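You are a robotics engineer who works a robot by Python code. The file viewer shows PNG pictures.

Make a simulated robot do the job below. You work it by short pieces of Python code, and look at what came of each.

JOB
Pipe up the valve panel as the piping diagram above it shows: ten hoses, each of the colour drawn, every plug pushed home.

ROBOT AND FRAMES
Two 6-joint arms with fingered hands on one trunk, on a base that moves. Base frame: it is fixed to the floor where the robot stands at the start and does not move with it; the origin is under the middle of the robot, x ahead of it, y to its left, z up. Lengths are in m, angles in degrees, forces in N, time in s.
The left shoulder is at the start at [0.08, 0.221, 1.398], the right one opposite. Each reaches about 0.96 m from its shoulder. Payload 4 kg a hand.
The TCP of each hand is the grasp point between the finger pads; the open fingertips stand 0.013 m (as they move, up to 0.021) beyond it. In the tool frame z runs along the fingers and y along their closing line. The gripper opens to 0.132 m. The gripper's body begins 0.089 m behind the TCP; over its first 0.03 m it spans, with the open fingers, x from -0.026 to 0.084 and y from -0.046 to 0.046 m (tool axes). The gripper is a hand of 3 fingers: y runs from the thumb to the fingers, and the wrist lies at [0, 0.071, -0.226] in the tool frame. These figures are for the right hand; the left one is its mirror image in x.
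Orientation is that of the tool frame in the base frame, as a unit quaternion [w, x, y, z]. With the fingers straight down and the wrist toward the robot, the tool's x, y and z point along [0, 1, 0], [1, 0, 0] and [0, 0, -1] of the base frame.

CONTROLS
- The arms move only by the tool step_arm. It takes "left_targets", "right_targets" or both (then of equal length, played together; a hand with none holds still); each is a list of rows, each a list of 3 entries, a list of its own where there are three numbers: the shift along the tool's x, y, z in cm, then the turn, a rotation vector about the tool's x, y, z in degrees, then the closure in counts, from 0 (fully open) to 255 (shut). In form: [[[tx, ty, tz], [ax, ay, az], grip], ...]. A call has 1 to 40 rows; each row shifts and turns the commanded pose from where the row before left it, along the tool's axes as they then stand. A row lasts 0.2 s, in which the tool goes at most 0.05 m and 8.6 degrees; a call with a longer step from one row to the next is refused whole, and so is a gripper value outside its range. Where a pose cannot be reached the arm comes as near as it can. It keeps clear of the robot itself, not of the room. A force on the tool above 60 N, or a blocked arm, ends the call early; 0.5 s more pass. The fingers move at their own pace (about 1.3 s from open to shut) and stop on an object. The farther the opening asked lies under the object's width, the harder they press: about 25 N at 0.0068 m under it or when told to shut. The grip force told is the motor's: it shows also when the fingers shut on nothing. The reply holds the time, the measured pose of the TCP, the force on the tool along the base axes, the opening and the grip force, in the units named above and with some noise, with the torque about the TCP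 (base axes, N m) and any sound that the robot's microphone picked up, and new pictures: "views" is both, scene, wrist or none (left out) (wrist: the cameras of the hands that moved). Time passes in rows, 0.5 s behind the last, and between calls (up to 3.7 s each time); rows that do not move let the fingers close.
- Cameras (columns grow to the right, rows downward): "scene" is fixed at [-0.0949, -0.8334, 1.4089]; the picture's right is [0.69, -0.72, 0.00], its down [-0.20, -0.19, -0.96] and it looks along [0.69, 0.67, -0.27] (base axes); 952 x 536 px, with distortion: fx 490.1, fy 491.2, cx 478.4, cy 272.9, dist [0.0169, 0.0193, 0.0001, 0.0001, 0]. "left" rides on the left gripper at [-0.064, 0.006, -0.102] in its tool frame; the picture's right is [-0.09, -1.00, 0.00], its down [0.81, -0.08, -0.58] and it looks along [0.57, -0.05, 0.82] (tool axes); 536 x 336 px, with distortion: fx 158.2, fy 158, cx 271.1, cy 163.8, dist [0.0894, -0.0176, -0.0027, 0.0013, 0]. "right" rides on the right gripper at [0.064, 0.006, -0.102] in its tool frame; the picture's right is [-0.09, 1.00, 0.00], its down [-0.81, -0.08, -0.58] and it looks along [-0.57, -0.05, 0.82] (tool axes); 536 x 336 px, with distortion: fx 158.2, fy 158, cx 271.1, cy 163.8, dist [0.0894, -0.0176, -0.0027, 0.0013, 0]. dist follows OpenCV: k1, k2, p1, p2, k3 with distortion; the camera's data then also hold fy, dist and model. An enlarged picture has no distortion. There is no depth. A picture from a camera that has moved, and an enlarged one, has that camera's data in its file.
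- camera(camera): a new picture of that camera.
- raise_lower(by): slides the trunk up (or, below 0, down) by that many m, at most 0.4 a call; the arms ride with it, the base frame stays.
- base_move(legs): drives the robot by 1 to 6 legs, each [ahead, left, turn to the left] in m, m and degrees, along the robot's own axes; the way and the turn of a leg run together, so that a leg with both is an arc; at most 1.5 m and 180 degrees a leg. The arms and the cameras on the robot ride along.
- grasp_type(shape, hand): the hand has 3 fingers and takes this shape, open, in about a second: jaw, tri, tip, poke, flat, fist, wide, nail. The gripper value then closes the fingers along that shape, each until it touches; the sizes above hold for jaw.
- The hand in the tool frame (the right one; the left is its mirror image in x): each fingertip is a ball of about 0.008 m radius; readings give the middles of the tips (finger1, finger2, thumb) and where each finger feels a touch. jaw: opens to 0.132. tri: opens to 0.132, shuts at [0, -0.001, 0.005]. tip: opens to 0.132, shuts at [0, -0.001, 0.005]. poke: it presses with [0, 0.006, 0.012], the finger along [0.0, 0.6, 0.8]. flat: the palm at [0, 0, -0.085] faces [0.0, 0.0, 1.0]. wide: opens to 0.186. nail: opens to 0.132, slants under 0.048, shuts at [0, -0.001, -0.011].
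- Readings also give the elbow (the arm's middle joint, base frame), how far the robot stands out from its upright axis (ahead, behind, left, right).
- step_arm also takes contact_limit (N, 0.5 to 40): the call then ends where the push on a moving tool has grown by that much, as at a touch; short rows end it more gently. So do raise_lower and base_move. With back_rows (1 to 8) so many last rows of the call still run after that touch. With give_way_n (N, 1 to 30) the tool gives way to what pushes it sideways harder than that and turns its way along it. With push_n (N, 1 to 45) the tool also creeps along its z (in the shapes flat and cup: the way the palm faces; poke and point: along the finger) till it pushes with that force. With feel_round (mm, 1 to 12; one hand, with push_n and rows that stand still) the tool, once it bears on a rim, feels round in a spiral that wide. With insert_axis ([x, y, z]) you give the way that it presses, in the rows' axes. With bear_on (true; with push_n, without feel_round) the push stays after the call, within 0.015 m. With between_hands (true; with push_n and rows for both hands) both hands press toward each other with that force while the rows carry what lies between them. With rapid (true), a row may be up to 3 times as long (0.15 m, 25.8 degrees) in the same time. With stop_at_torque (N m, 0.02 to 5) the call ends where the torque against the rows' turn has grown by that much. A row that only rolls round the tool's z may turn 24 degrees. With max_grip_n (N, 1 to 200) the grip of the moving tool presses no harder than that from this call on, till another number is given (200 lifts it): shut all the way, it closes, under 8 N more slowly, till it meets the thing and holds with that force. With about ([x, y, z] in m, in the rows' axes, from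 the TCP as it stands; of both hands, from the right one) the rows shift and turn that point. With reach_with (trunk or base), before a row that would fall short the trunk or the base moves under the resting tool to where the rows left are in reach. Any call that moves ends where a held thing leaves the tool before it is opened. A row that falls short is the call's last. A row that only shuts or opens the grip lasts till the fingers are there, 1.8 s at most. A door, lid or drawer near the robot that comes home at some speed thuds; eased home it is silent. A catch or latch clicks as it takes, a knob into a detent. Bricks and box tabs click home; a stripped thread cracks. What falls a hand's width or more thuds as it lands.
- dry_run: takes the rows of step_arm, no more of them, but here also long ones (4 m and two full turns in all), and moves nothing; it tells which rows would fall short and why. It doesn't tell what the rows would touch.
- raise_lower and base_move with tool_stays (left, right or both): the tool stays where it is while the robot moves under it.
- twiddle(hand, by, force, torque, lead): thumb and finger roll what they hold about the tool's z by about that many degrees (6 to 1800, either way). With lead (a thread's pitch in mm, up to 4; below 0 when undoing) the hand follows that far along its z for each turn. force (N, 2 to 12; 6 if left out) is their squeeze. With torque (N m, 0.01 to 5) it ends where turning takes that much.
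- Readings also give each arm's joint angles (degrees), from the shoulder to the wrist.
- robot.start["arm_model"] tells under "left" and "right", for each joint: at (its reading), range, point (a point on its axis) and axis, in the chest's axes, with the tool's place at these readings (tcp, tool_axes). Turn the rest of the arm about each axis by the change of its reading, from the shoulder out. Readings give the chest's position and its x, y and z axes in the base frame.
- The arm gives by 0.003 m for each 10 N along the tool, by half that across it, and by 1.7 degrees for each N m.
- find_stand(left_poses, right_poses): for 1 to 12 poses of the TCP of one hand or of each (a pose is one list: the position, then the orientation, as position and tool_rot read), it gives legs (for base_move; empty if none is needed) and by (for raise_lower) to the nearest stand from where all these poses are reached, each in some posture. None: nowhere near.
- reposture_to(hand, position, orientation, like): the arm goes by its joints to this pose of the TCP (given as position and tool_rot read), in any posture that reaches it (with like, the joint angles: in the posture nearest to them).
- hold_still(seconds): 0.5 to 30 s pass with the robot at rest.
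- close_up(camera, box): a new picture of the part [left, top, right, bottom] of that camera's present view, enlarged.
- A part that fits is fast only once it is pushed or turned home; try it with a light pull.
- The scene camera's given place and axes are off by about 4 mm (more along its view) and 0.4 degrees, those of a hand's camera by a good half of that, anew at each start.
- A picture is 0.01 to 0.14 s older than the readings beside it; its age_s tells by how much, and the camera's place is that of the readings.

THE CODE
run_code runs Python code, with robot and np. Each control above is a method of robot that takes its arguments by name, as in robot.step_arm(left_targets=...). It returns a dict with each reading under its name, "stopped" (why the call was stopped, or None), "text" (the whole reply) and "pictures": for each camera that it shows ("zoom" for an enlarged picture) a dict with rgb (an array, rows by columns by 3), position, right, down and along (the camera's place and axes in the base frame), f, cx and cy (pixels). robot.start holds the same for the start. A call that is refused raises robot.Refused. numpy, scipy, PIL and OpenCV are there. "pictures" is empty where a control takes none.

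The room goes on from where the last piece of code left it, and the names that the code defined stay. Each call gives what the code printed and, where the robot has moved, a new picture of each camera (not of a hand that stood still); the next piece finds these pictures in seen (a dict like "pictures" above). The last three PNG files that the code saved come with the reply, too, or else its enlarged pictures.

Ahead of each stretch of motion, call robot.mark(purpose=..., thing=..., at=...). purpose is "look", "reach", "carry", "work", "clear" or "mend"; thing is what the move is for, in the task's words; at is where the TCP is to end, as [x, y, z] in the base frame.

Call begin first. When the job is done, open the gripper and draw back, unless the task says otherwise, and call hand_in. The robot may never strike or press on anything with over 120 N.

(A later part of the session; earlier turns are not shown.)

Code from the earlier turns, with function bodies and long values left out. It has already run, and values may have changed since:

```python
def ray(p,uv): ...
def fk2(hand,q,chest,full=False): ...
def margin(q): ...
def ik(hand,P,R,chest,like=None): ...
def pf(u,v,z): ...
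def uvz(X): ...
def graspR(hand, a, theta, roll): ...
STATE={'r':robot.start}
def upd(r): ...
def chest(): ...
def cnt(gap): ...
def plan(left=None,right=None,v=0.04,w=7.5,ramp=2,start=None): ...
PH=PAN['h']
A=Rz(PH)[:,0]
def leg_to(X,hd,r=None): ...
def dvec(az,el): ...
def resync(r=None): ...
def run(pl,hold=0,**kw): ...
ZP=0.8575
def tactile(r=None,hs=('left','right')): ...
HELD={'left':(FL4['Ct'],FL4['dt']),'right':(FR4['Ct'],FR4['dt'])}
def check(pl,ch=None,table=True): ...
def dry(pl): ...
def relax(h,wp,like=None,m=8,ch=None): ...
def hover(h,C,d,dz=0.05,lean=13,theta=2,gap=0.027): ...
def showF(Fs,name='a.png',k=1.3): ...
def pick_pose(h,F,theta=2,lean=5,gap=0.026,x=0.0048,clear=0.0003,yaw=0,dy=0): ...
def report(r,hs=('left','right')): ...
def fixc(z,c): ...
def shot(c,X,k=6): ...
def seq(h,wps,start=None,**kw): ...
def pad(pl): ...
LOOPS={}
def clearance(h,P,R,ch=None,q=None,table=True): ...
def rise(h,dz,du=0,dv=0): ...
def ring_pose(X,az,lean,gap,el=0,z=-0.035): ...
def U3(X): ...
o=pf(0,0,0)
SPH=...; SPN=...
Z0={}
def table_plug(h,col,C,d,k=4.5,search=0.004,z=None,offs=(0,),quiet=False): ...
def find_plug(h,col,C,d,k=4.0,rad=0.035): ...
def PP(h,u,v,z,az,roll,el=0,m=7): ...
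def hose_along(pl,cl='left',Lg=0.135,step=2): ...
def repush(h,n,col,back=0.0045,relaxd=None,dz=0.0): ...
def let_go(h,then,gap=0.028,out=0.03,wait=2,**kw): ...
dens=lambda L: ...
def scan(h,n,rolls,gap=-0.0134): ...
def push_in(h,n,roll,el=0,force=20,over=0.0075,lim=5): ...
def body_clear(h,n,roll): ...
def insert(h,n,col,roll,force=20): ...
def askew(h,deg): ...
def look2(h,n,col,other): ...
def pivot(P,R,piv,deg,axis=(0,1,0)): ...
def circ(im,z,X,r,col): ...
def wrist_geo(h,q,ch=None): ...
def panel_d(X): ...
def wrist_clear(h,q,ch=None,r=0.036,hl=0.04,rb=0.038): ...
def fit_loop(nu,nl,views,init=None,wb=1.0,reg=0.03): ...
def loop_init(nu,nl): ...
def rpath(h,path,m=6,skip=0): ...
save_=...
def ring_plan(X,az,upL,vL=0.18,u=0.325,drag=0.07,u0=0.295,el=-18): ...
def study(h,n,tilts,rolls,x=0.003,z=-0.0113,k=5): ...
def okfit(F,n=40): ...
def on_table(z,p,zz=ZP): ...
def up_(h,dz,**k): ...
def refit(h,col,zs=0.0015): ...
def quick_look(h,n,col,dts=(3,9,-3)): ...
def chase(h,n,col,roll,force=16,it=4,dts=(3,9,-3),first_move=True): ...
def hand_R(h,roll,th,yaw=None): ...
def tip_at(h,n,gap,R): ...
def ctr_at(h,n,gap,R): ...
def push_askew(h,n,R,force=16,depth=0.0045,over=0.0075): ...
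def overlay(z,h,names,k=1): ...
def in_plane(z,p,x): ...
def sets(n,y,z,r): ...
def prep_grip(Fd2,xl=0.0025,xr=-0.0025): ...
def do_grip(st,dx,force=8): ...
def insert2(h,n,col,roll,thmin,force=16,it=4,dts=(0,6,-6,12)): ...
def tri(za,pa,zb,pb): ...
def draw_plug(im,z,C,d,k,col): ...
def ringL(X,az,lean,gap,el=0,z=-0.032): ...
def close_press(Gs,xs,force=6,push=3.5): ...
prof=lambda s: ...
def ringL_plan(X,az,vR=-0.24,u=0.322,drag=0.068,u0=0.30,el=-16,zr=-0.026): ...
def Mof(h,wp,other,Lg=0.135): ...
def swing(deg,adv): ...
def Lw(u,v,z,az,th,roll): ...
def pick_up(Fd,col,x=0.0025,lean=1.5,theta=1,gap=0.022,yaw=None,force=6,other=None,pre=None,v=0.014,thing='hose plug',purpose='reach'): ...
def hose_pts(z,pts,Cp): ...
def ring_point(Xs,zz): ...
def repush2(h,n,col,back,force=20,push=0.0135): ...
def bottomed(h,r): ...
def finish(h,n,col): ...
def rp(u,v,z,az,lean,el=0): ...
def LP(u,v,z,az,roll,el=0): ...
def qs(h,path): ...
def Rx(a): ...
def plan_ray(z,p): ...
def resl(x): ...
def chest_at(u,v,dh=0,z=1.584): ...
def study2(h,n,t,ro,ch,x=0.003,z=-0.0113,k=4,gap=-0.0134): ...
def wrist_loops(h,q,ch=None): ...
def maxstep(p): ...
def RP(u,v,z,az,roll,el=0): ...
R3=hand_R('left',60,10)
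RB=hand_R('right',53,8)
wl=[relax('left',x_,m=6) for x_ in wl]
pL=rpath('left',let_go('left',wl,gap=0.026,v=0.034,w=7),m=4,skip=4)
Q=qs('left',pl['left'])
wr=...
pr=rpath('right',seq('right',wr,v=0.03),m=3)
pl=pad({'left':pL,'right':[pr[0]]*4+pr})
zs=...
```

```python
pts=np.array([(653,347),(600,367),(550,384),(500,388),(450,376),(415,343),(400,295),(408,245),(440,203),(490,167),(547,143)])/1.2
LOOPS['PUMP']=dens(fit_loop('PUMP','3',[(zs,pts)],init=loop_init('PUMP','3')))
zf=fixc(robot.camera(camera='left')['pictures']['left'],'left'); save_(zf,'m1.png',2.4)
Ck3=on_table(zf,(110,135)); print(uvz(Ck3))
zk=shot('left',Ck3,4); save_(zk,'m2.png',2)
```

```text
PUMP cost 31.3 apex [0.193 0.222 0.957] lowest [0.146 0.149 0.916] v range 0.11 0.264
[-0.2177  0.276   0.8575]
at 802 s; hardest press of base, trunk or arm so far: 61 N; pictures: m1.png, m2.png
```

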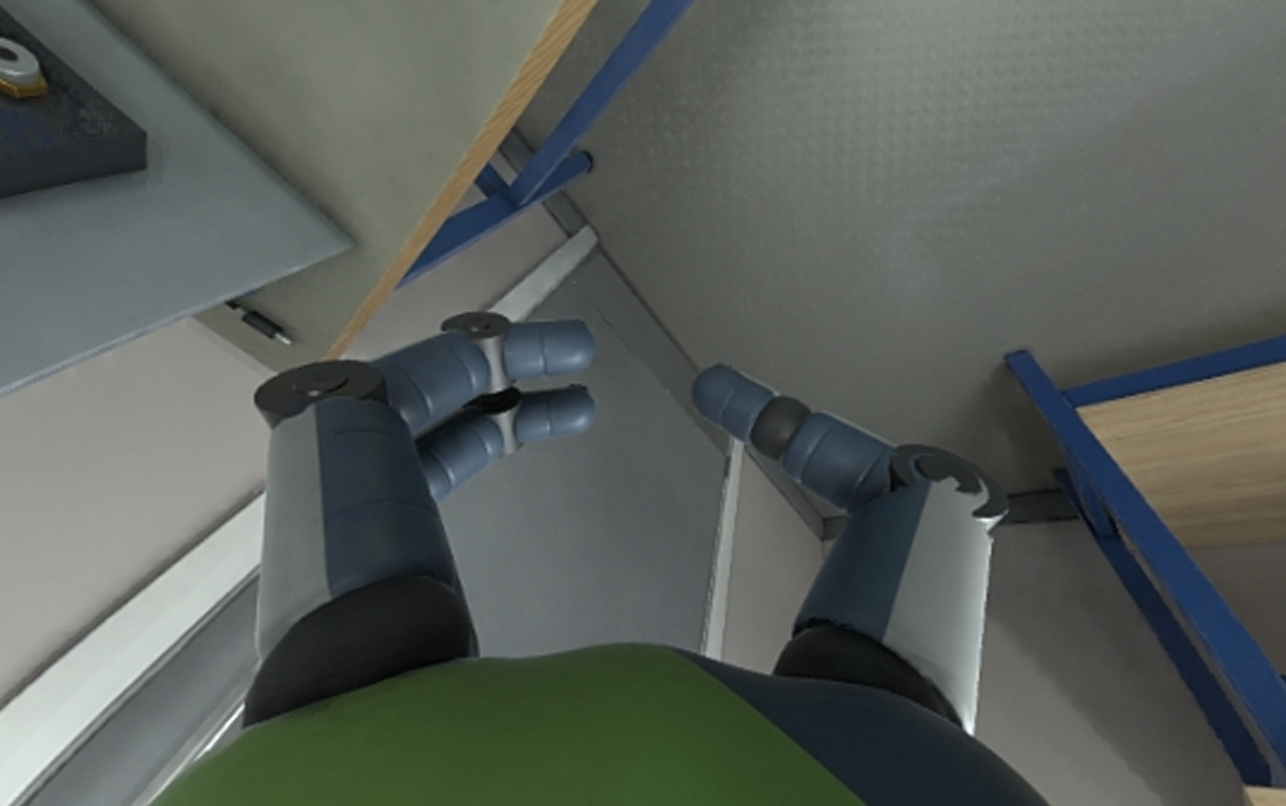

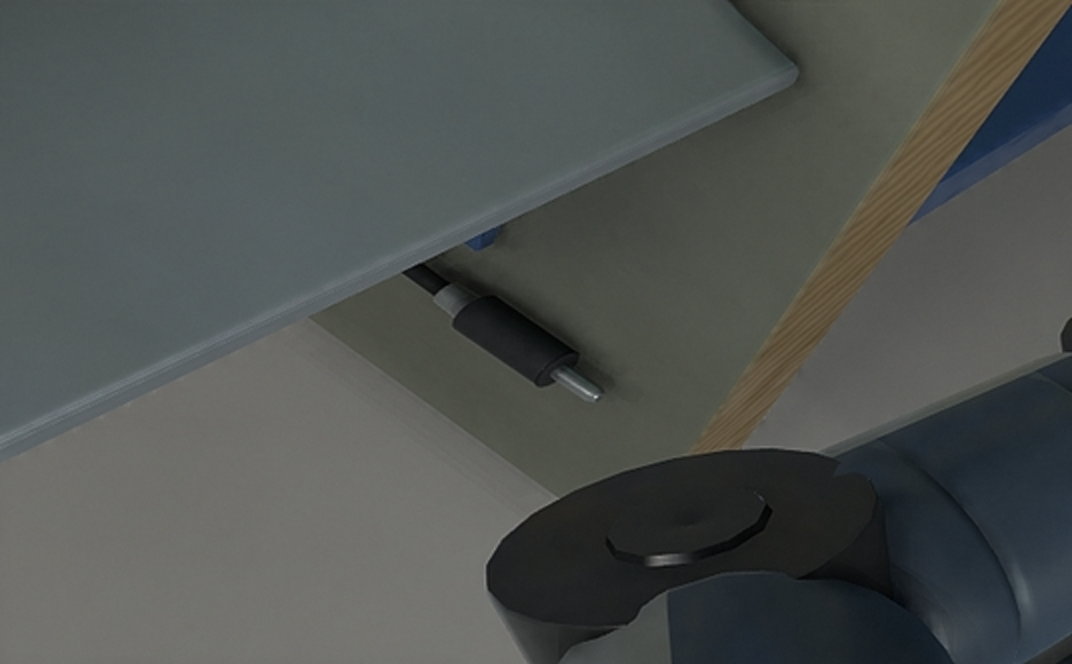

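```python
ka=on_table(zk,np.array((440,295))/2); kb=on_table(zk,np.array((600,398))/2); Ck3=on_table(zk,np.array((517,341))/2); dk3=(kb-ka)/np.linalg.norm(kb-ka)
print(uvz(ka),uvz(kb),uvz(Ck3),np.degrees(np.arctan2(dk3[1],dk3[0])-PH))
F3=table_plug('left','K',Ck3,dk3,z=shot('left',Ck3,6),search=0.003); showF([F3],'m2.png')
print('gusset',uvz(on_table(zk,np.array((483,247))/2,0.85)),'plate corner',uvz(on_table(zk,np.array((795,82))/2,0.85)),'back edge',[uvz(on_table(zk,np.array(p)/2,0.85)) for p in[(310,318),(555,495)]],'left edge',[uvz(on_table(zk,np.array(p)/2,0.85)) for p in[(695,450),(1000,2)]])
for n_,p in dict(tleg=(588,162),wleg=(1015,353),wleg2=(1060,472),corner=(826,540),door=(597,243),door2=(735,440)).items(): print(n_,uvz(on_table(zf,np.array(p)/2.4,0.0)))
```

```text
[-0.2269  0.2536  0.8575] [-0.2173  0.3009  0.8575] [-0.2205  0.2756  0.8575] 101.42999583380814
left table plug [-0.2214  0.2747  0.8575] az 97.7 moved [ 0.8 -1.1 -0. ] tool [141.1 364.1 252. ] [81] rms 0.83
gusset [-0.2024  0.2548  0.85  ] plate corner [-0.0462  0.3008  0.85  ] back edge [array([-0.312 ,  0.2174,  0.85  ]), array([-0.3121,  0.3001,  0.85  ])] left edge [array([-0.222 ,  0.3268,  0.85  ]), array([0.0219, 0.3255, 0.85  ])]
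tleg [-0.2414  0.2826  0.    ]
wleg [0.4007 1.3325 0.    ]
wleg2 [0.3944 1.8428 0.    ]
corner [-0.4098  2.0823  0.    ]
door [-0.3689  0.4412  0.    ]
door2 [-0.4376  1.3434  0.    ]
at 802 s; hardest press of base, trunk or arm so far: 61 N; pictures: m2.png
```

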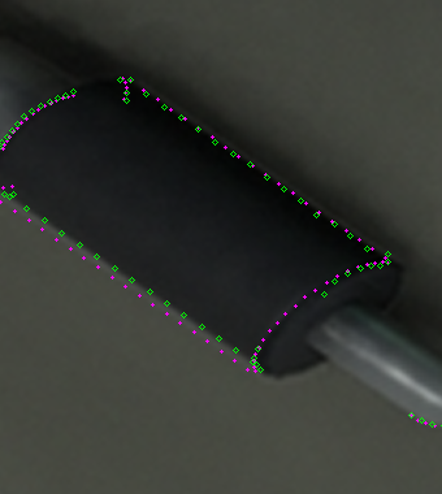

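```python
Ck3=pf(-0.2205,0.2756,ZP); dk3=dvec(PH+np.radians(100),0)
def links(h,q,ch): return [uvz(x_).round(3) for x_ in fk2(h,q,ch,True)[2]]
for u,v in[(0.27,0.70),(0.22,0.70),(0.20,0.68)]:
    ch=chest_at(u,v,-90); print('stand',u,v)
    for nm,e in[('pick',pick_pose('left',dict(C=Ck3,d=dk3),theta=1,lean=2.5,gap=0.022,x=0.002)),('hover',hover('left',Ck3+pf(0,0.01,0)-o,dk3,dz=0.05,lean=10)),('out',(pf(-0.19,0.39,0.893),graspR('left',dvec(PH+np.radians(160),np.radians(8)),0,0))),('park',(pf(u-0.44,v-0.17,1.0),graspR('left',dvec(PH+np.radians(100),0),2,14)))]:
        q=ik('left',e[0],e[1],ch,np.array([50,10,0,60,20,-100,50.]))
        print('  ',nm,None if q is None else (q.round(0),round(margin(q)),links('left',q,ch)[1:]))
```

```text
stand 0.27 0.7
   pick (array([ 44.,  24.,   0.,  41.,  30., -89.,  49.]), 26, [array([-0.079,  0.492,  1.258]), array([-0.282,  0.281,  1.078])])
   hover (array([ 41.,  15.,   0.,  67.,  25., -99.,  60.]), 16, [array([-0.035,  0.53 ,  1.231]), array([-0.253,  0.279,  1.142])])
   out (array([ 58.,  -3.,   0.,  85.,  41., -82.,  98.]), 33, [array([0.038, 0.621, 1.207]), array([-0.244,  0.446,  1.117])])
   park (array([  66.,  -19.,    0.,  118.,   15., -122.,   40.]), -7, [array([0.129, 0.663, 1.217]), array([-0.185,  0.525,  1.236])])
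stand 0.22 0.7
   pick (array([ 39.,  17.,   0.,  53.,  32., -90.,  55.]), 25, [array([-0.089,  0.518,  1.235]), array([-0.282,  0.281,  1.078])])
   hover (array([ 36.,   9.,   0.,  74.,  26., -98.,  65.]), 17, [array([-0.056,  0.55 ,  1.22 ]), array([-0.253,  0.279,  1.142])])
   out (array([ 53., -10.,   0.,  91.,  41., -78., 102.]), 37, [array([0.022, 0.644, 1.208]), array([-0.244,  0.446,  1.117])])
   park (array([  66.,  -19.,    0.,  118.,   15., -122.,   40.]), -7, [array([0.079, 0.663, 1.217]), array([-0.235,  0.525,  1.236])])
stand 0.2 0.68
   pick (array([ 39.,  11.,   0.,  60.,  32., -92.,  57.]), 23, [array([-0.087,  0.524,  1.223]), array([-0.282,  0.281,  1.078])])
   hover (array([ 35.,   5.,   0.,  80.,  26., -99.,  66.]), 16, [array([-0.058,  0.554,  1.213]), array([-0.253,  0.279,  1.142])])
   out (array([ 54., -14.,   0.,  94.,  41., -79., 101.]), 36, [array([0.024, 0.64 , 1.211]), array([-0.244,  0.446,  1.117])])
   park (array([  66.,  -19.,    0.,  118.,   15., -122.,   40.]), -7, [array([0.059, 0.643, 1.217]), array([-0.255,  0.505,  1.236])])
at 802 s; hardest press of base, trunk or arm so far: 61 N; pictures: none, as the robot has not moved
```

```python
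parkR=relax('right',ring_pose(pf(0.335,-0.06,1.045),-75,28,0.03,z=-0.011),m=6)
w=[ring_pose(pf(0.085,0.215,1.135),-8,46,0.028,z=-0.011),ring_pose(pf(0.24,0.11,1.12),-40,36,0.03,z=-0.011),parkR]
w=[relax('right',x_,m=6) for x_ in w]
pr=rpath('right',let_go('right',w,gap=0.026,out=0.03,v=0.034,w=6.5),m=3,skip=3)
parkL=(pf(0.37,0.35,0.95),graspR('left',dvec(PH+np.radians(198),0),2,15),cnt(0.028))
wl=[relax('left',(pf(0.27,0.42,0.975),graspR('left',dvec(PH+np.radians(120),0),4,18),cnt(0.028)),m=5),parkL]
pL=rpath('left',seq('left',wl,v=0.03,w=8),m=3)
pl=pad({'left':pL,'right':pr}); check(pl); print(maxstep(pL),maxstep(pr))
Q=qs('right',pr)
for i in range(9): print(i,uvz(pr[i][0]),clearance('right',pr[i][0],pr[i][1],q=Q[i])[:3])
print(dry(pl))
```

```text
left rows 22 min margin 3 at 12 jump 8 end q [  53.  -18.    0.  110.   20. -107.   60.] clear [(100.7, 'table', 'ttip', 22), (112.8, 'loopPUMP', 'cam', 13), (186.7, 'pPUMP', 'rk', 0), (194.2, 'loopB1P', 'cam', 13)]
right rows 22 min margin 4 at 16 jump 12 end q [ -55.  -20.    0.  124.    8. -107.   43.] clear [(-3.9, 'sPUMP', 'ftip', 0), (-3.1, 'pPUMP', 'rtip', 0), (0.8, 'sB1V', 'tp', 0), (1.2, 'loopPUMP', 'rtip', 3)]
hands apart 0.152
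(np.float64(7.7014624119585635), np.float64(0.013641388814713731)) (np.float64(6.048410465156384), np.float64(0.03188844542928758))
0 [0.0073 0.2616 1.0666] [(-3.9, 'sPUMP', 'ftip'), (-3.1, 'pPUMP', 'rtip'), (0.8, 'sB1V', 'tp')]
1 [0.0162 0.2616 1.0666] [(-2.4, 'pPUMP', 'ftip'), (-0.6, 'sPUMP', 'ftip'), (2.1, 'loopPUMP', 'rtip')]
2 [0.0182 0.2608 1.0672] [(-2.4, 'pPUMP', 'ftip'), (1.1, 'sPUMP', 'ftip'), (1.4, 'loopPUMP', 'rtip')]
3 [0.0182 0.26   1.0678] [(-2.3, 'pPUMP', 'ftip'), (1.2, 'loopPUMP', 'rtip'), (1.2, 'sPUMP', 'ftip')]
4 [0.0191 0.2509 1.0733] [(1.4, 'pPUMP', 'rtip'), (3.4, 'loopPUMP', 'rtip'), (4.2, 'sPUMP', 'ftip')]
5 [0.0256 0.2367 1.0867] [(6.7, 'pB1P', 'tk'), (11.4, 'loopB1P', 'tk'), (18.0, 'sB1V', 'tdj')]
6 [0.0473 0.2306 1.1092] [(12.0, 'loopB1P', 'tk'), (16.1, 'pB1P', 'tk'), (39.2, 'pPUMP', 'ttip')]
7 [0.074  0.2255 1.1255] [(32.1, 'loopB1P', 'tk'), (47.6, 'pB1P', 'tk'), (63.8, 'loopPUMP', 'ttip')]
8 [0.1037 0.2153 1.127 ] [(43.3, 'loopB1P', 'tk'), (79.0, 'pB1P', 'tk'), (81.0, 'loopPUMP', 'ftip')]
True
at 802 s; hardest press of base, trunk or arm so far: 61 N; pictures: scene
```

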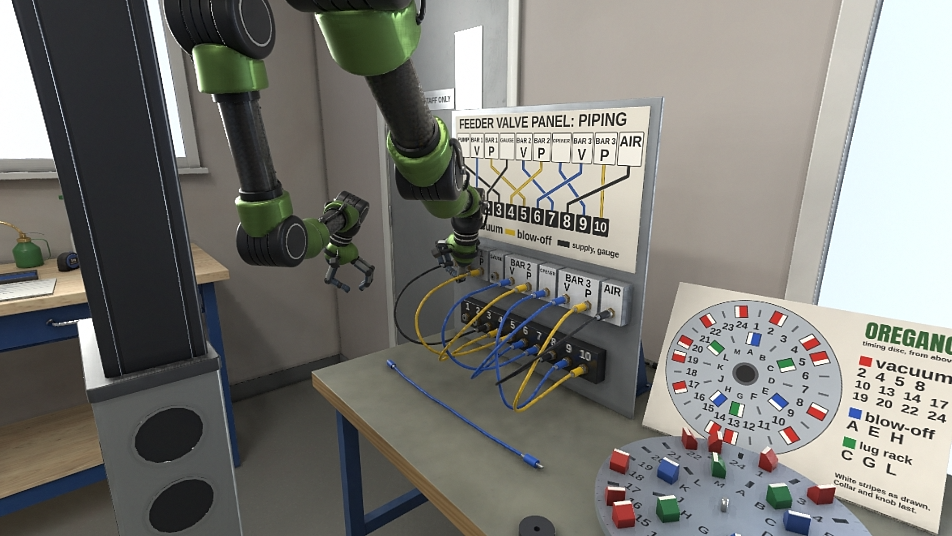

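```python
w=[ring_pose(pf(0.055,0.24,1.13),-4,50,0.028,z=-0.011),ring_pose(pf(0.22,0.125,1.125),-36,37,0.03,z=-0.011),parkR]
w=[relax('right',x_,m=6) for x_ in w]
pr=rpath('right',let_go('right',w,gap=0.024,out=0.017,v=0.034,w=6.5),m=3,skip=3)
pl=pad({'left':pL,'right':pr}); check(pl); print(maxstep(pr))
Q=qs('right',pr)
for i in range(3,9): print(i,uvz(pr[i][0]),clearance('right',pr[i][0],pr[i][1],q=Q[i])[:3])
if dry(pl):
    robot.mark(purpose='clear',thing='black hose PUMP to 3',at=pr[-1][0].round(3).tolist())
    r=run(pl,max_grip_n=6.5); print(r['stands out'])
    zs=shot('scene',pf(0.05,0.1,1.0),2.8); save_(zs,'m1.png',1.2)
```

```text
left rows 22 min margin 3 at 12 jump 8 end q [  53.  -18.    0.  110.   20. -107.   60.] clear [(100.7, 'table', 'ttip', 22), (112.8, 'loopPUMP', 'cam', 13), (186.7, 'pPUMP', 'rk', 0), (194.2, 'loopB1P', 'cam', 13)]
right rows 22 min margin 3 at 15 jump 12 end q [ -55.  -20.    0.  124.    8. -107.   43.] clear [(-3.9, 'sPUMP', 'ftip', 0), (-3.1, 'pPUMP', 'rtip', 0), (0.8, 'sB1V', 'tp', 0), (1.2, 'loopPUMP', 'rtip', 3)]
hands apart 0.148
(np.float64(6.147669411033889), np.float64(0.032356721680327445))
3 [0.0182 0.26   1.0678] [(-2.3, 'pPUMP', 'ftip'), (1.2, 'loopPUMP', 'rtip'), (1.2, 'sPUMP', 'ftip')]
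4 [0.0214 0.251  1.0728] [(0.9, 'pPUMP', 'rtip'), (3.0, 'loopPUMP', 'rtip'), (5.7, 'sPUMP', 'ftip')]
5 [0.0317 0.2478 1.0905] [(10.9, 'pPUMP', 'ttip'), (14.3, 'loopPUMP', 'ttip'), (18.1, 'pB1P', 'tk')]
6 [0.0472 0.2487 1.1188] [(30.7, 'loopB1P', 'tk'), (32.1, 'pB1P', 'tk'), (34.6, 'pPUMP', 'ttip')]
7 [0.0744 0.2428 1.1228] [(33.2, 'loopB1P', 'tk'), (51.2, 'loopPUMP', 'ttip'), (51.9, 'pB1P', 'tk')]
8 [0.1029 0.2276 1.1222] [(36.7, 'loopB1P', 'tk'), (69.0, 'loopPUMP', 'ttip'), (77.1, 'pPUMP', 'ftip')]
t 808.0 stopped None chest z 1.5838 ['hardest press of base, trunk or arm so far: 61 N']
  left uvz [0.3707 0.3492 0.9493] F [-0.7, -0.1, -1.0] M [-0.02, -0.02, 0.0] gap 0.0293 gf 0.0 q [54, -19, 0, 110, 20, -107, 58]
  right uvz [ 0.3327 -0.061   1.0355] F [-0.7, -0.1, 0.2] M [-0.01, 0.03, 0.02] gap 0.0287 gf 0.1 q [-57, -21, 0, 125, 8, -106, 45]
  err left [-0.8 -0.7 -0.7] mm 0.43 deg
  err right [-2.9 -2.   0.3] mm 0.21 deg
[0.328, 0.29, 0.496, 0.383]
at 808 s; hardest press of base, trunk or arm so far: 61 N; pictures: scene, right, left, m1.png
```

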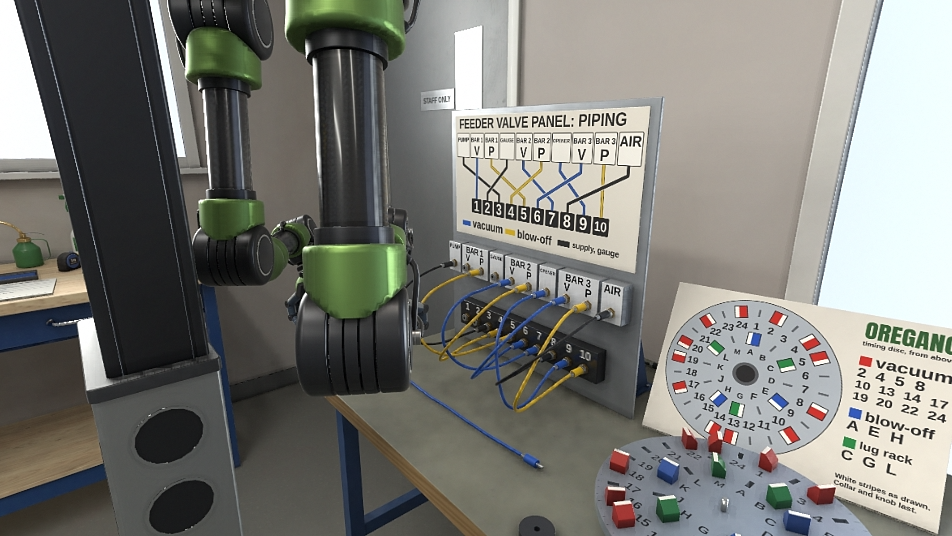

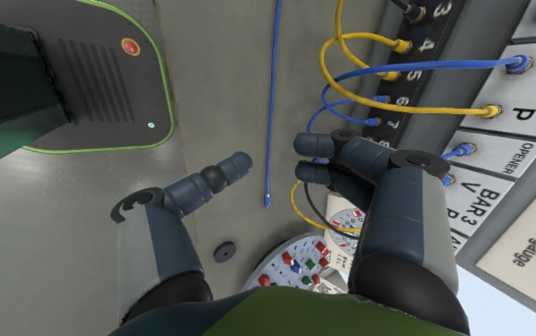

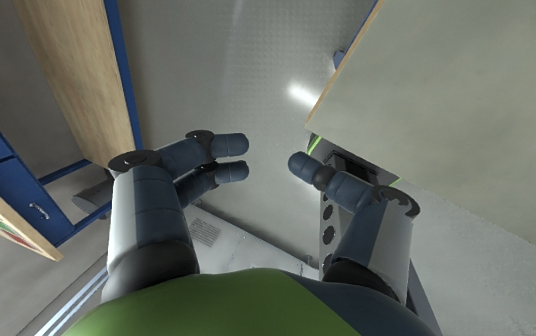

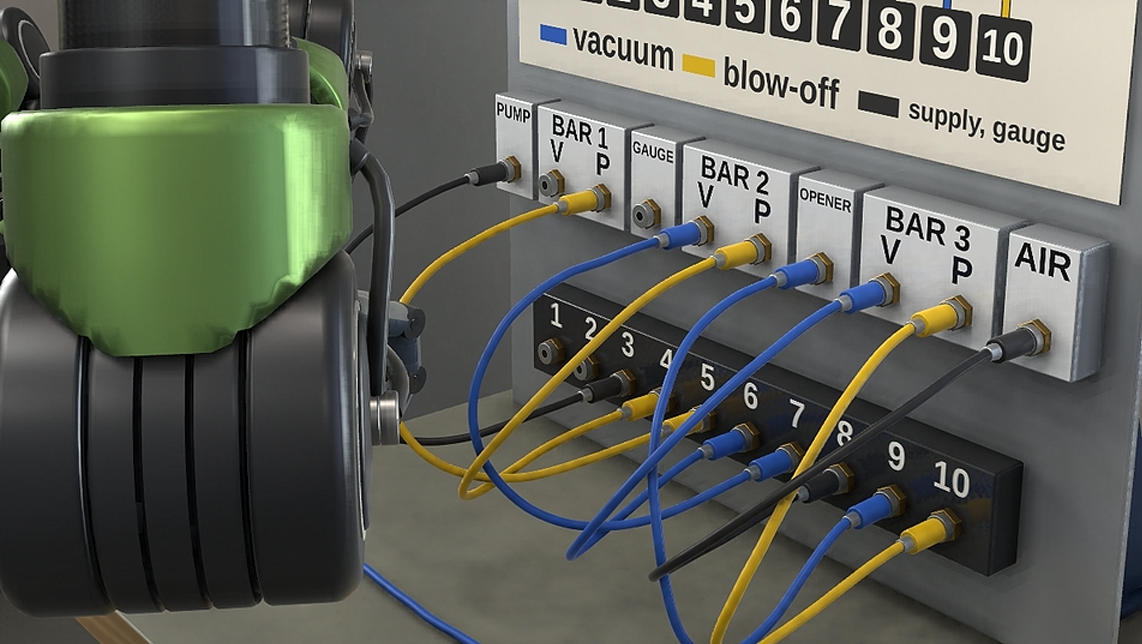

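```python
zf=fixc(robot.camera(camera='left')['pictures']['left'],'left'); save_(zf,'m1.png',2.4)
print('rail',[uvz(on_table(zf,p,0.17)) for p in[(113,2),(127,70),(141,140)]])
print('behind',[uvz(on_table(zf,p,0.0)) for p in[(200,205),(260,236),(318,264)]])
print('bench top corner',uvz(on_table(zf,(64,256),0.85)),uvz(on_table(zf,(2,200),0.85)))
def legs_via(pts):
    cur=list(STATE['r']['robot x, y, heading']); out=[]
    for u,v,hd in pts:
        X=pf(u,v,0); H=np.degrees(PH)+hd; out.append(leg_to(X,H,{'robot x, y, heading':cur})); cur=[X[0],X[1],H]
    return out
def where():
    x_,y_,h_=STATE['r']['robot x, y, heading']; return uvz(np.array([x_,y_,0]))[:2],round(h_-np.degrees(PH),1)
print(where()); LG=legs_via([(0.675,-0.04,0),(0.72,0.36,0),(0.64,0.71,-90),(0.25,0.70,-90)]); print(LG)
# trace the arc leg
x_,y_,h_=0.72,0.36,0.0; a_,l_,t_=LG[2]
for i in range(20):
    hm=np.radians(h_+t_/40); x_-=(a_*np.cos(hm)-l_*np.sin(hm))/20; y_+=(a_*np.sin(hm)+l_*np.cos(hm))/20; h_+=t_/20
    hh=np.radians(h_); d_=np.array([-(0.341-x_),0.283-y_]); loc=np.abs([d_[0]*np.cos(hh)+d_[1]*np.sin(hh),-d_[0]*np.sin(hh)+d_[1]*np.cos(hh)])
    if i%3==1: print(round(x_,3),round(y_,3),round(h_),'leg gap',round(np.linalg.norm(np.maximum(loc-0.22,0))-0.07,3))
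```

```text
rail [array([0.5798, 1.3477, 0.17  ]), array([0.8807, 1.3419, 0.17  ]), array([1.4135, 1.3309, 0.17  ])]
behind [array([2.2484, 0.8278, 0.    ]), array([ 2.264 , -0.0255,  0.    ]), array([ 2.2005, -0.8203,  0.    ])]
bench top corner [2.1104 1.3178 0.85  ] [1.384  1.3302 0.85  ]
(array([ 0.5972, -0.0682]), np.float64(-0.1))
[[-0.0778, 0.0282, 0.06], [-0.045, 0.4, 0.0], [-0.2121, 0.3377, -90.0], [0.01, 0.39, 0.0]]
0.738 0.395 -9 leg gap 0.12
0.755 0.453 -22 leg gap 0.158
0.758 0.512 -36 leg gap 0.182
0.747 0.571 -50 leg gap 0.193
0.723 0.625 -63 leg gap 0.188
0.686 0.673 -76 leg gap 0.171
0.64 0.71 -90 leg gap 0.152
at 808 s; hardest press of base, trunk or arm so far: 61 N; pictures: m1.png
```

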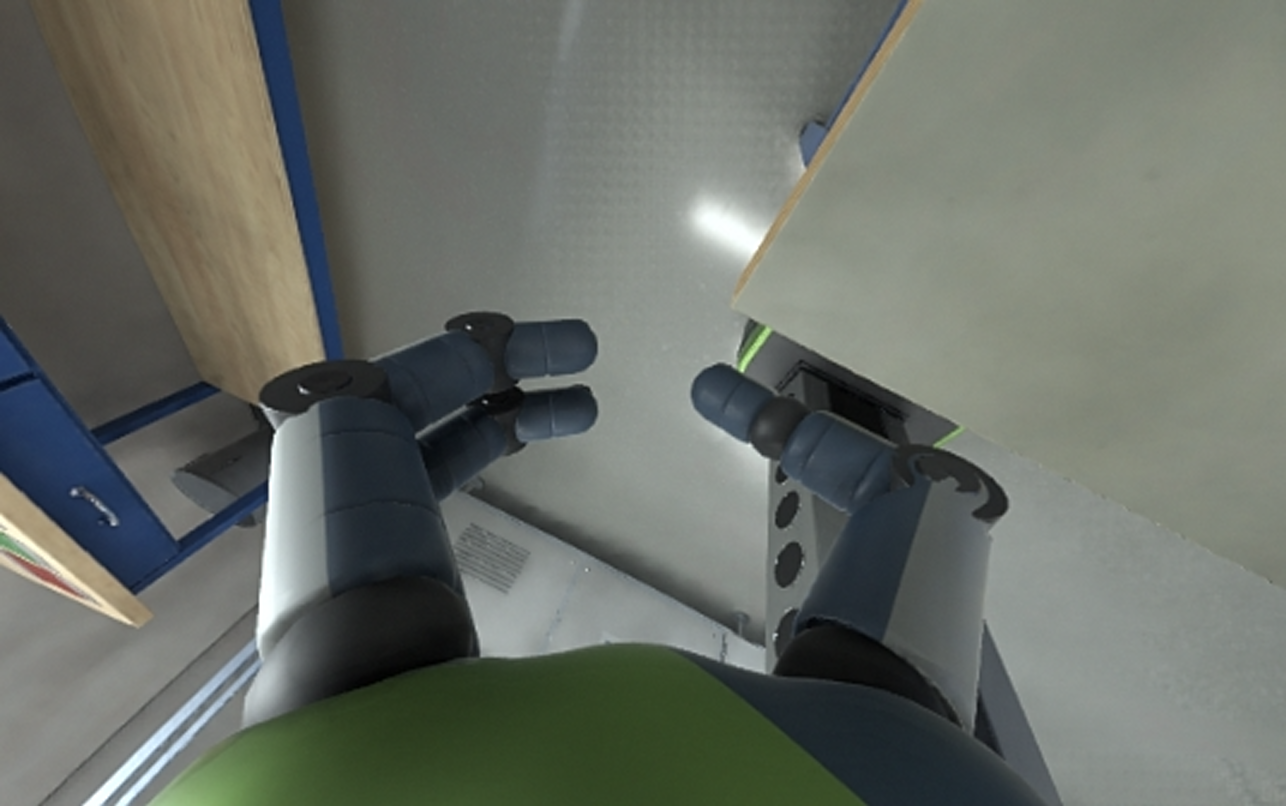

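```python
def trace(start,legs,verbose=False):
    x_,y_,h_=start; out=[]
    for a_,l_,t_ in legs:
        g=9
        for i in range(20):
            hm=np.radians(h_+t_/40); x_-=(a_*np.cos(hm)-l_*np.sin(hm))/20; y_+=(a_*np.sin(hm)+l_*np.cos(hm))/20; h_+=t_/20; hh=np.radians(h_)
            for cu,cv in[(0.341,0.283),(0.341,0.244),(0.30,0.283),(0.15,0.283),(0,0.283)]:
                d_=np.array([-(cu-x_),cv-y_]); loc=np.abs([d_[0]*np.cos(hh)+d_[1]*np.sin(hh),-d_[0]*np.sin(hh)+d_[1]*np.cos(hh)]); g=min(g,np.linalg.norm(np.maximum(loc-0.22,0))-0.07)
        out.append((round(x_,3),round(y_,3),round(h_),round(g,3)))
    return out
LG=legs_via([(0.685,-0.045,0),(0.70,0.30,0),(0.57,0.71,-90),(0.25,0.70,-90)]); tr=trace((0.597,-0.068,0),LG); print(LG,tr)
if min(t[3] for t in tr[1:])>0.045:
    robot.mark(purpose='reach',thing='black hose behind the panel',at=pf(-0.17,0.47,0.95).round(3).tolist())
    r=upd(robot.base_move(legs=LG)); resync(); report(r); print(where())
    zf=fixc(robot.camera(camera='left')['pictures']['left'],'left'); save_(zf,'m1.png',2.4)
    zf2=fixc(robot.camera(camera='right')['pictures']['right'],'right'); save_(zf2,'m2.png',2)
```

```text
[[-0.0878, 0.0232, 0.06], [-0.015, 0.345, 0.0], [-0.2199, 0.4241, -90.0], [0.01, 0.32, 0.0]] [(np.float64(0.685), np.float64(-0.045), 0, np.float64(0.029)), (np.float64(0.7), np.float64(0.3), 0, np.float64(0.057)), (np.float64(0.571), np.float64(0.71), -90, np.float64(0.081)), (np.float64(0.251), np.float64(0.701), -90, np.float64(0.128))]
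t 817.3 stopped None chest z 1.5846 ['hardest press of base, trunk or arm so far: 61 N', 'cut short: leg 3']
  left uvz [-0.1651  0.4648  0.9498] F [0.1, -0.5, -0.9] M [-0.01, 0.01, 0.06] gap 0.0293 gf 0.1 q [54, -19, 0, 110, 20, -107, 58]
  right uvz [0.2453 0.4283 1.0354] F [-0.4, 0.1, 0.6] M [0.0, 0.0, 0.01] gap 0.0287 gf 0.1 q [-57, -21, 0, 125, 8, -106, 44]
(array([0.2552, 0.6947]), np.float64(-90.4))
at 817 s; hardest press of base, trunk or arm so far: 61 N; pictures: scene, right, left, m1.png, m2.png
```

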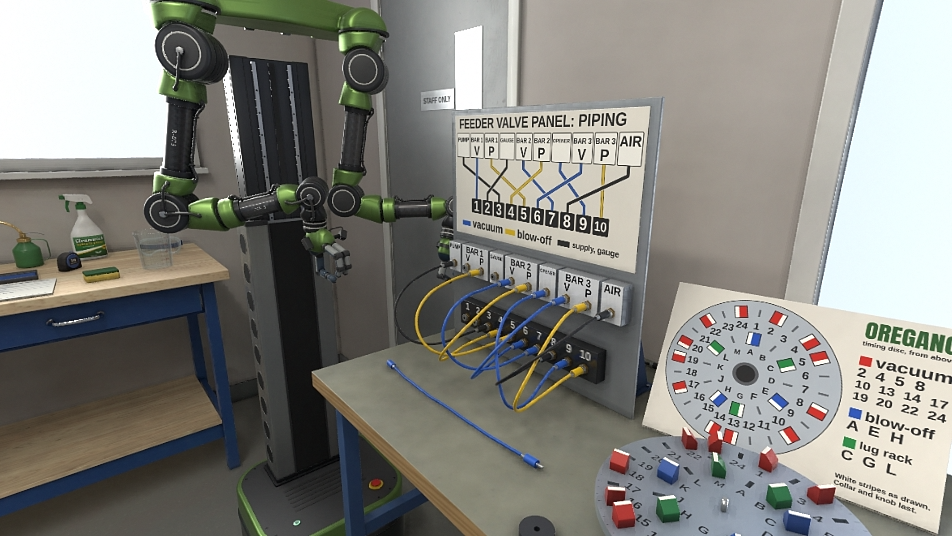

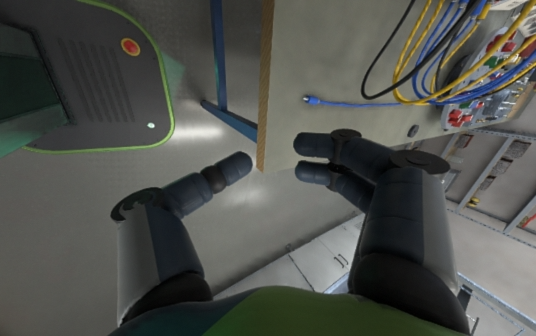

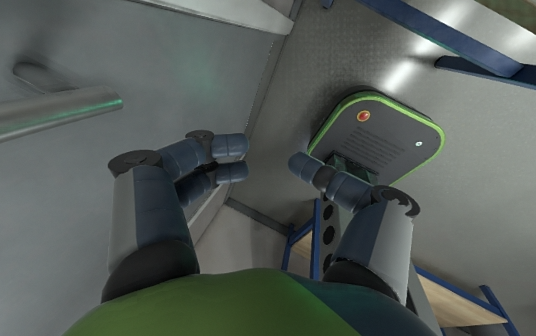

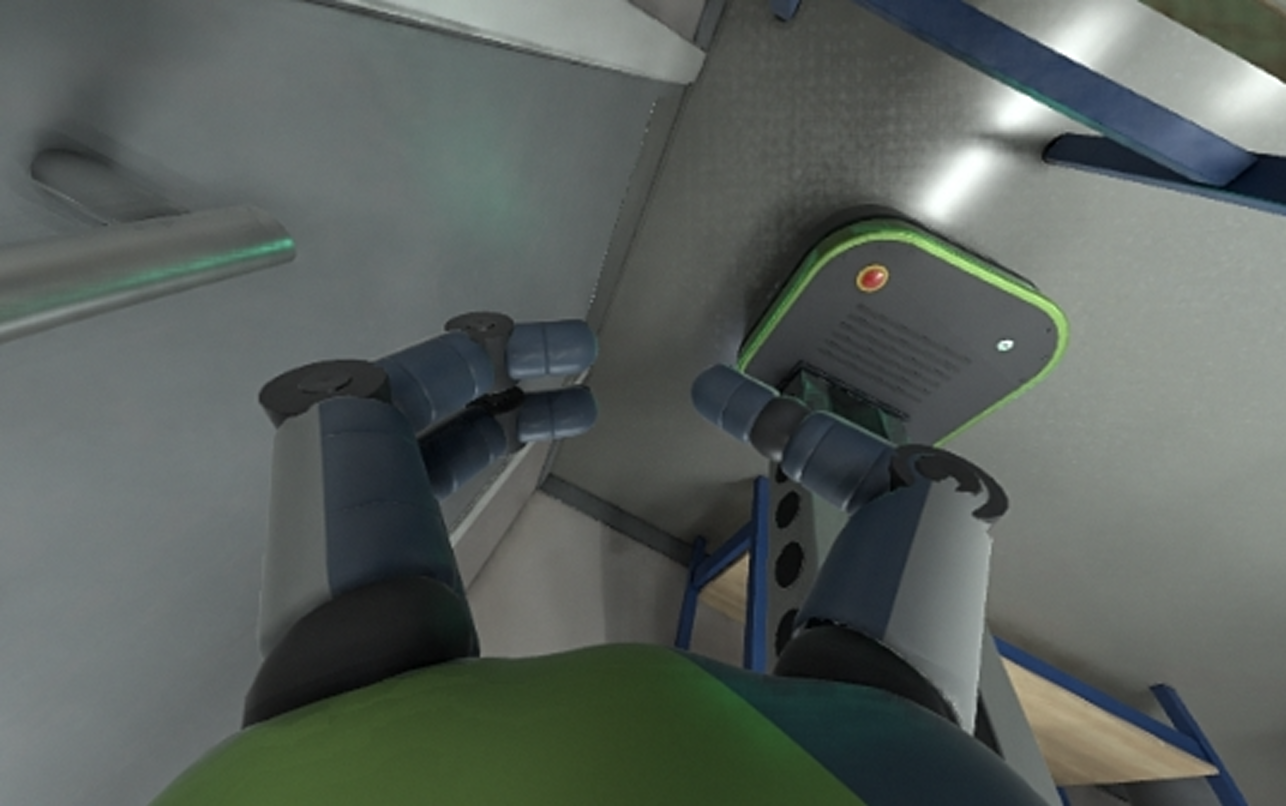

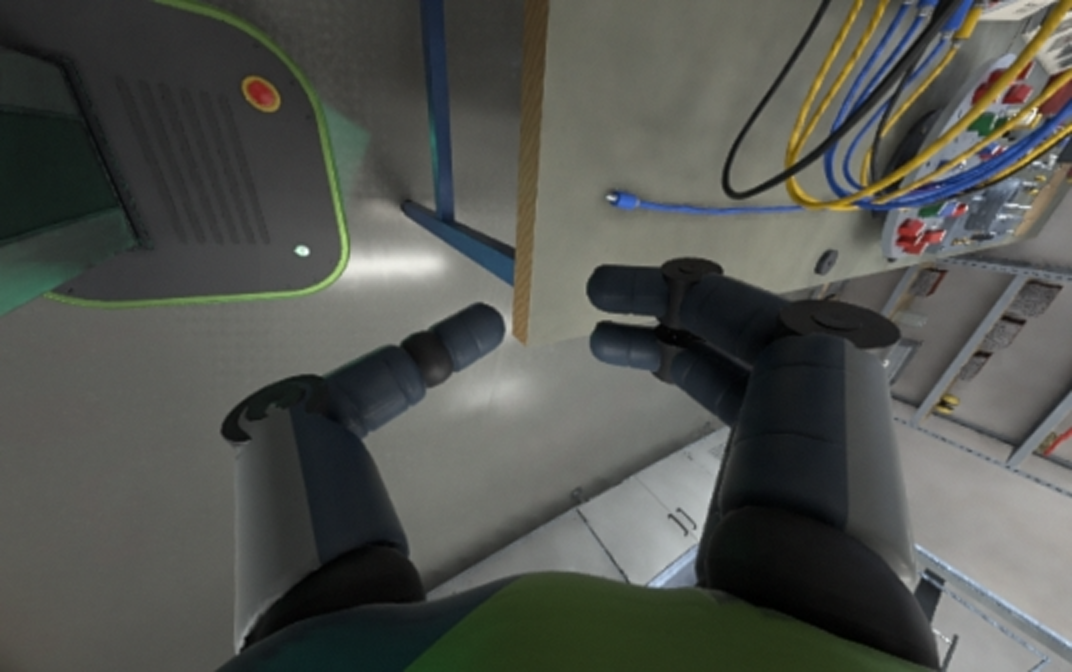

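```python
print('cam',uvz(zf['position']))
print('door foot',[uvz(on_table(zf,np.array(p)/2.4,0.0)) for p in[(688,92),(645,205),(600,330)]],'frame',[uvz(on_table(zf,np.array(p)/2.4,0.0)) for p in[(695,82),(706,54)]],'skirt',uvz(on_table(zf,np.array((728,5))/2.4,0.0)),'leg',uvz(on_table(zf,np.array((785,18))/2.4,0.0)),'front leg',uvz(on_table(zf,np.array((1046,155))/2.4,0.0)))
def on_u(z,p,u):
    o_,v_=ray(z,np.array(p,float)); a_=uvz(o_); b_=uvz(o_+v_); return a_+(b_-a_)*(u-a_[0])/(b_[0]-a_[0])
for ud in(-0.37,-0.385):
    m=on_u(zf,np.array((48,168))/2.4,ud); print('mount',m)
    for ub in(-0.30,-0.315,-0.33): print('  ',ub,on_u(zf,np.array((272,236))/2.4,ub).round(3),on_u(zf,np.array((2,292))/2.4,ub).round(3))
```

```text
cam [-0.1634  0.3922  1.0516]
door foot [array([-0.3643,  0.4503,  0.    ]), array([-0.3695,  0.6865,  0.    ]), array([-0.3677,  1.0898,  0.    ])] frame [array([-0.3576,  0.4308,  0.    ]), array([-0.3561,  0.3858,  0.    ])] skirt [-0.3489  0.3134  0.    ] leg [-0.2411  0.2913  0.    ] front leg [0.31   0.2884 0.    ]
mount [-0.37   0.504  0.954]
   -0.3 [-0.3    0.492  0.946] [-0.3    0.491  1.004]
   -0.315 [-0.315  0.503  0.934] [-0.315  0.502  0.999]
   -0.33 [-0.33   0.514  0.923] [-0.33   0.513  0.993]
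mount [-0.385   0.5121  0.9469]
   -0.3 [-0.3    0.492  0.946] [-0.3    0.491  1.004]
   -0.315 [-0.315  0.503  0.934] [-0.315  0.502  0.999]
   -0.33 [-0.33   0.514  0.923] [-0.33   0.513  0.993]
at 817 s; hardest press of base, trunk or arm so far: 61 N; pictures: none, as the robot has not moved
```

```python
Hk=hover('left',pf(-0.214,0.283,ZP),dvec(PH+np.radians(100),0),dz=0.058,lean=10,gap=0.027)
pL=rpath('left',seq('left',[(pf(-0.195,0.37,0.94),graspR('left',dvec(PH+np.radians(103),0),2,13),cnt(0.027)),Hk],v=0.022),m=3); pl={'left':pL}; check(pl)
Q=qs('left',pL); print([links('left',q_,chest())[2].tolist() for q_ in Q[::2]])
if dry(pl):
    robot.mark(purpose='reach',thing='black hose behind the panel',at=Hk[0].round(3).tolist())
    r=run(pl)
    zl=shot('left',pf(-0.22,0.265,ZP),2.0); save_(zl,'m1.png',2)
```

```text
left rows 11 min margin 8 at 1 jump 5 end q [  40.   10.    0.   74.   25. -100.   63.] clear [(66.8, 'table', 'ttip', 11), (79.2, 'plate', 'tk', 7), (95.2, 'lowblock', 'tk', 11), (99.7, 'upblock', 'body1', 8)]
hands apart 0.291
[[-0.176, 0.46, 1.186], [-0.185, 0.44, 1.185], [-0.203, 0.399, 1.181], [-0.218, 0.358, 1.175], [-0.233, 0.317, 1.164], [-0.244, 0.283, 1.153]]
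t 820.0 stopped None chest z 1.5848 ['hardest press of base, trunk or arm so far: 61 N']
  left uvz [-0.2133  0.2779  0.9164] F [0.1, 0.0, -0.7] M [0.0, -0.02, 0.01] gap 0.0263 gf 0.1 q [40, 10, 0, 75, 25, -101, 63]
  err left [-1.5 -1.   0.9] mm 0.29 deg
at 820 s; hardest press of base, trunk or arm so far: 61 N; pictures: scene, left, m1.png
```

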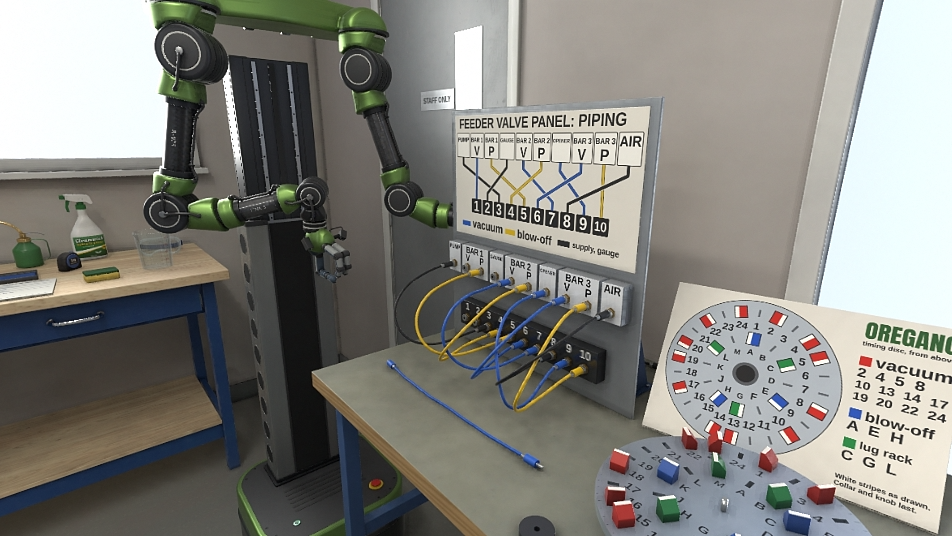

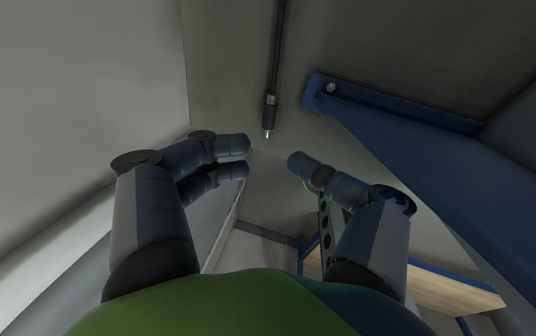

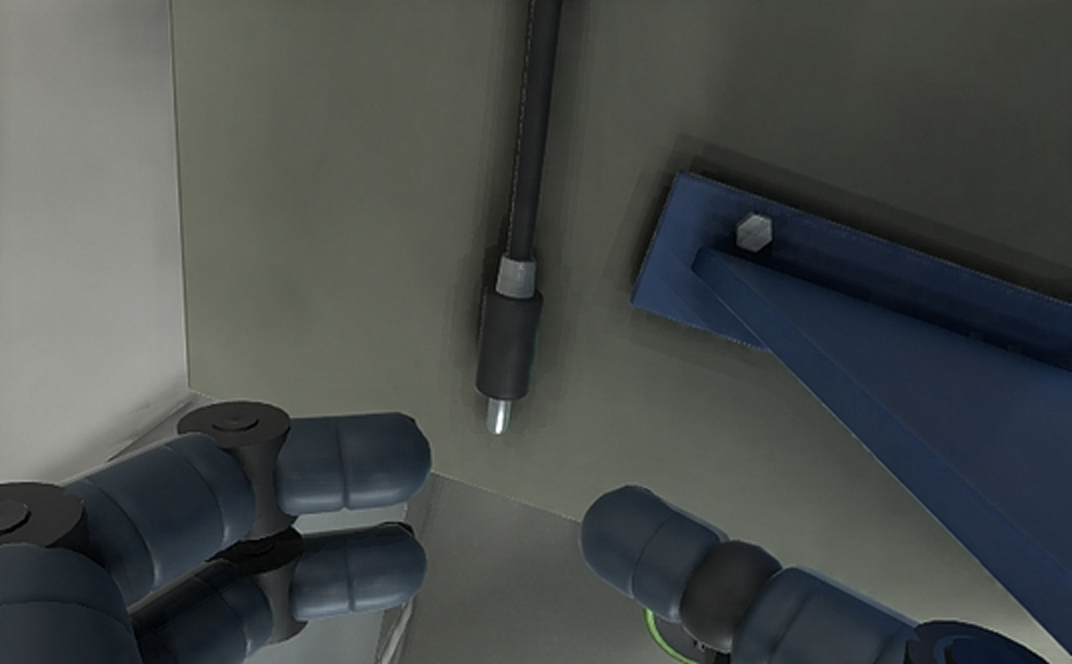

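```python
ka=on_table(zl,np.array((517,262))/2); kb=on_table(zl,np.array((498,430))/2); c_=on_table(zl,np.array((509,345))/2)
F3=table_plug('left','K',c_,(kb-ka)/np.linalg.norm(kb-ka),search=0.003,offs=(0,-0.003,0.003)); showF([F3],'m2.png')
print('foot',[uvz(on_table(zl,np.array(p)/2,0.855)) for p in[(680,172),(631,303),(765,349),(1070,303)]],'web root',[uvz(on_table(zl,np.array(p)/2,0.855)) for p in[(700,248),(692,268),(1070,372)]])
print('table corner',uvz(on_table(zl,np.array((189,386))/2,0.85)),uvz(on_table(zl,np.array((170,2))/2,0.85)),uvz(on_table(zl,np.array((580,520))/2,0.85)))
def on_v(z,p,v):
    o_,v_=ray(z,np.array(p,float)); a_=uvz(o_); b_=uvz(o_+v_); return a_+(b_-a_)*(v-a_[1])/(b_[1]-a_[1])
print('web top',[on_v(zl,np.array(p)/2,0.2405).round(3) for p in[(692,268),(850,432),(1060,645)]])
e=pick_pose('left',F3,theta=1,lean=2,gap=0.022,x=0.002); S_=SPH.copy(); S_[:,0]*=-1
for n_,s_ in zip(SPN,S_):
    if n_ in('ttip','tdj','tm','tk','tp','cam','wrist','rk'): print(n_,uvz(e[0]+e[1]@s_[:3]),s_[3])
```

```text
left table plug [-0.2264  0.2729  0.8574] az 97.2 moved [ 0.9 -0.6 -0.1] tool [-9.5  1.4 59.8] [86] rms 0.70
foot [array([-0.1999,  0.2252,  0.855 ]), array([-0.1997,  0.2545,  0.855 ]), array([-0.1651,  0.2545,  0.855 ]), array([-0.1101,  0.2245,  0.855 ])] web root [array([-0.1895,  0.238 ,  0.855 ]), array([-0.1894,  0.2426,  0.855 ]), array([-0.0994,  0.2374,  0.855 ])]
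table corner [-0.3182  0.3221  0.85  ] [-0.3183  0.227   0.85  ] [-0.19    0.3232  0.85  ]
web top [array([-0.191,  0.24 ,  0.865]), array([-0.169,  0.24 ,  0.929]), array([-0.156,  0.24 ,  0.965])]
ttip [-0.2124  0.2691  0.8605] 0.008
rk [-0.2828  0.2653  0.8938] 0.012
tdj [-0.1967  0.2669  0.8725] 0.0095
tk [-0.1682  0.2629  0.893 ] 0.012
tp [-0.1826  0.2645  0.9075] 0.012
cam [-0.238   0.2042  0.952 ] 0.018
wrist [-0.2903  0.2751  1.0774] 0.058
tm [-0.1824  0.2649  0.8825] 0.0105
at 820 s; hardest press of base, trunk or arm so far: 61 N; pictures: m2.png
```

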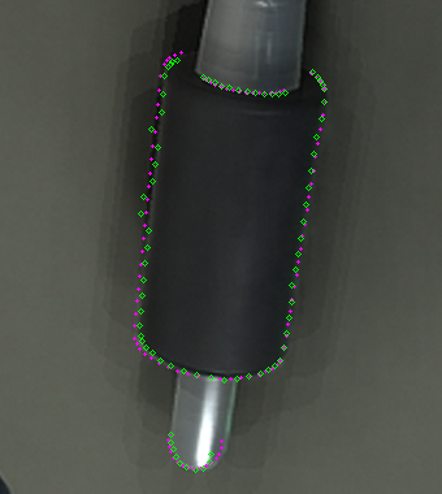

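```python
ok=pick_up({'left':F3},'K',x=0.002,lean=3,yaw={'left':-3},gap=0.021,thing='black hose behind the panel'); print(ok)
```

```text
left rows 8 min margin 14 at 0 jump 5 end q [ 43.  21.   0.  46.  27. -92.  46.] clear [(2.9, 'table', 'ttip', 7), (87.5, 'plate', 'tk', 0), (93.3, 'lowblock', 'tk', 0), (106.4, 'upblock', 'body1', 0)]
hands apart 0.401
t 821.9 stopped None chest z 1.5838 ['hardest press of base, trunk or arm so far: 61 N']
  left uvz [-0.2268  0.2714  0.8494] F [-1.3, 1.0, 1.5] M [-0.01, 0.06, 0.01] gap 0.0217 gf 0.1 q [44, 21, 0, 47, 27, -93, 46]
  err left [-0.4  0.3 -0.3] mm 0.34 deg
left table plug [-0.227   0.2732  0.8574] az 96.6 moved [ 0.6  0.2 -0. ] tool [ 1.9  0.7 -8. ] [76] rms 0.77
t 823.6 stopped None chest z 1.5839 ['left_mean force: [-0.84, 0.38, 3.14]', 'right_mean force: [-0.02, 0.18, -0.12]', 'hardest press of base, trunk or arm so far: 61 N']
  left uvz [-0.228   0.2709  0.8485] F [-0.7, 0.5, 0.4] M [-0.01, 0.01, -0.04] gap 0.0111 gf 6.6 q [44, 21, 0, 46, 27, -93, 46]
  left gf 6.6 gap 0.0111 touch [[-0.0103, 0.0075, -0.011], [0.0113, 0.0052, -0.0107], [0.0, -0.0071, -0.0119]]
[[[-0.0116, 0.0119, -0.0105], [0.0121, 0.0126, -0.0109], [0.0001, -0.0142, -0.0131]]]
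left [ 3.1 -0.2 -7.4] tilt 0.8 yaw -2.2 rms 0.73 [62]
True
at 824 s; hardest press of base, trunk or arm so far: 61 N; pictures: scene, left, m2.png
```

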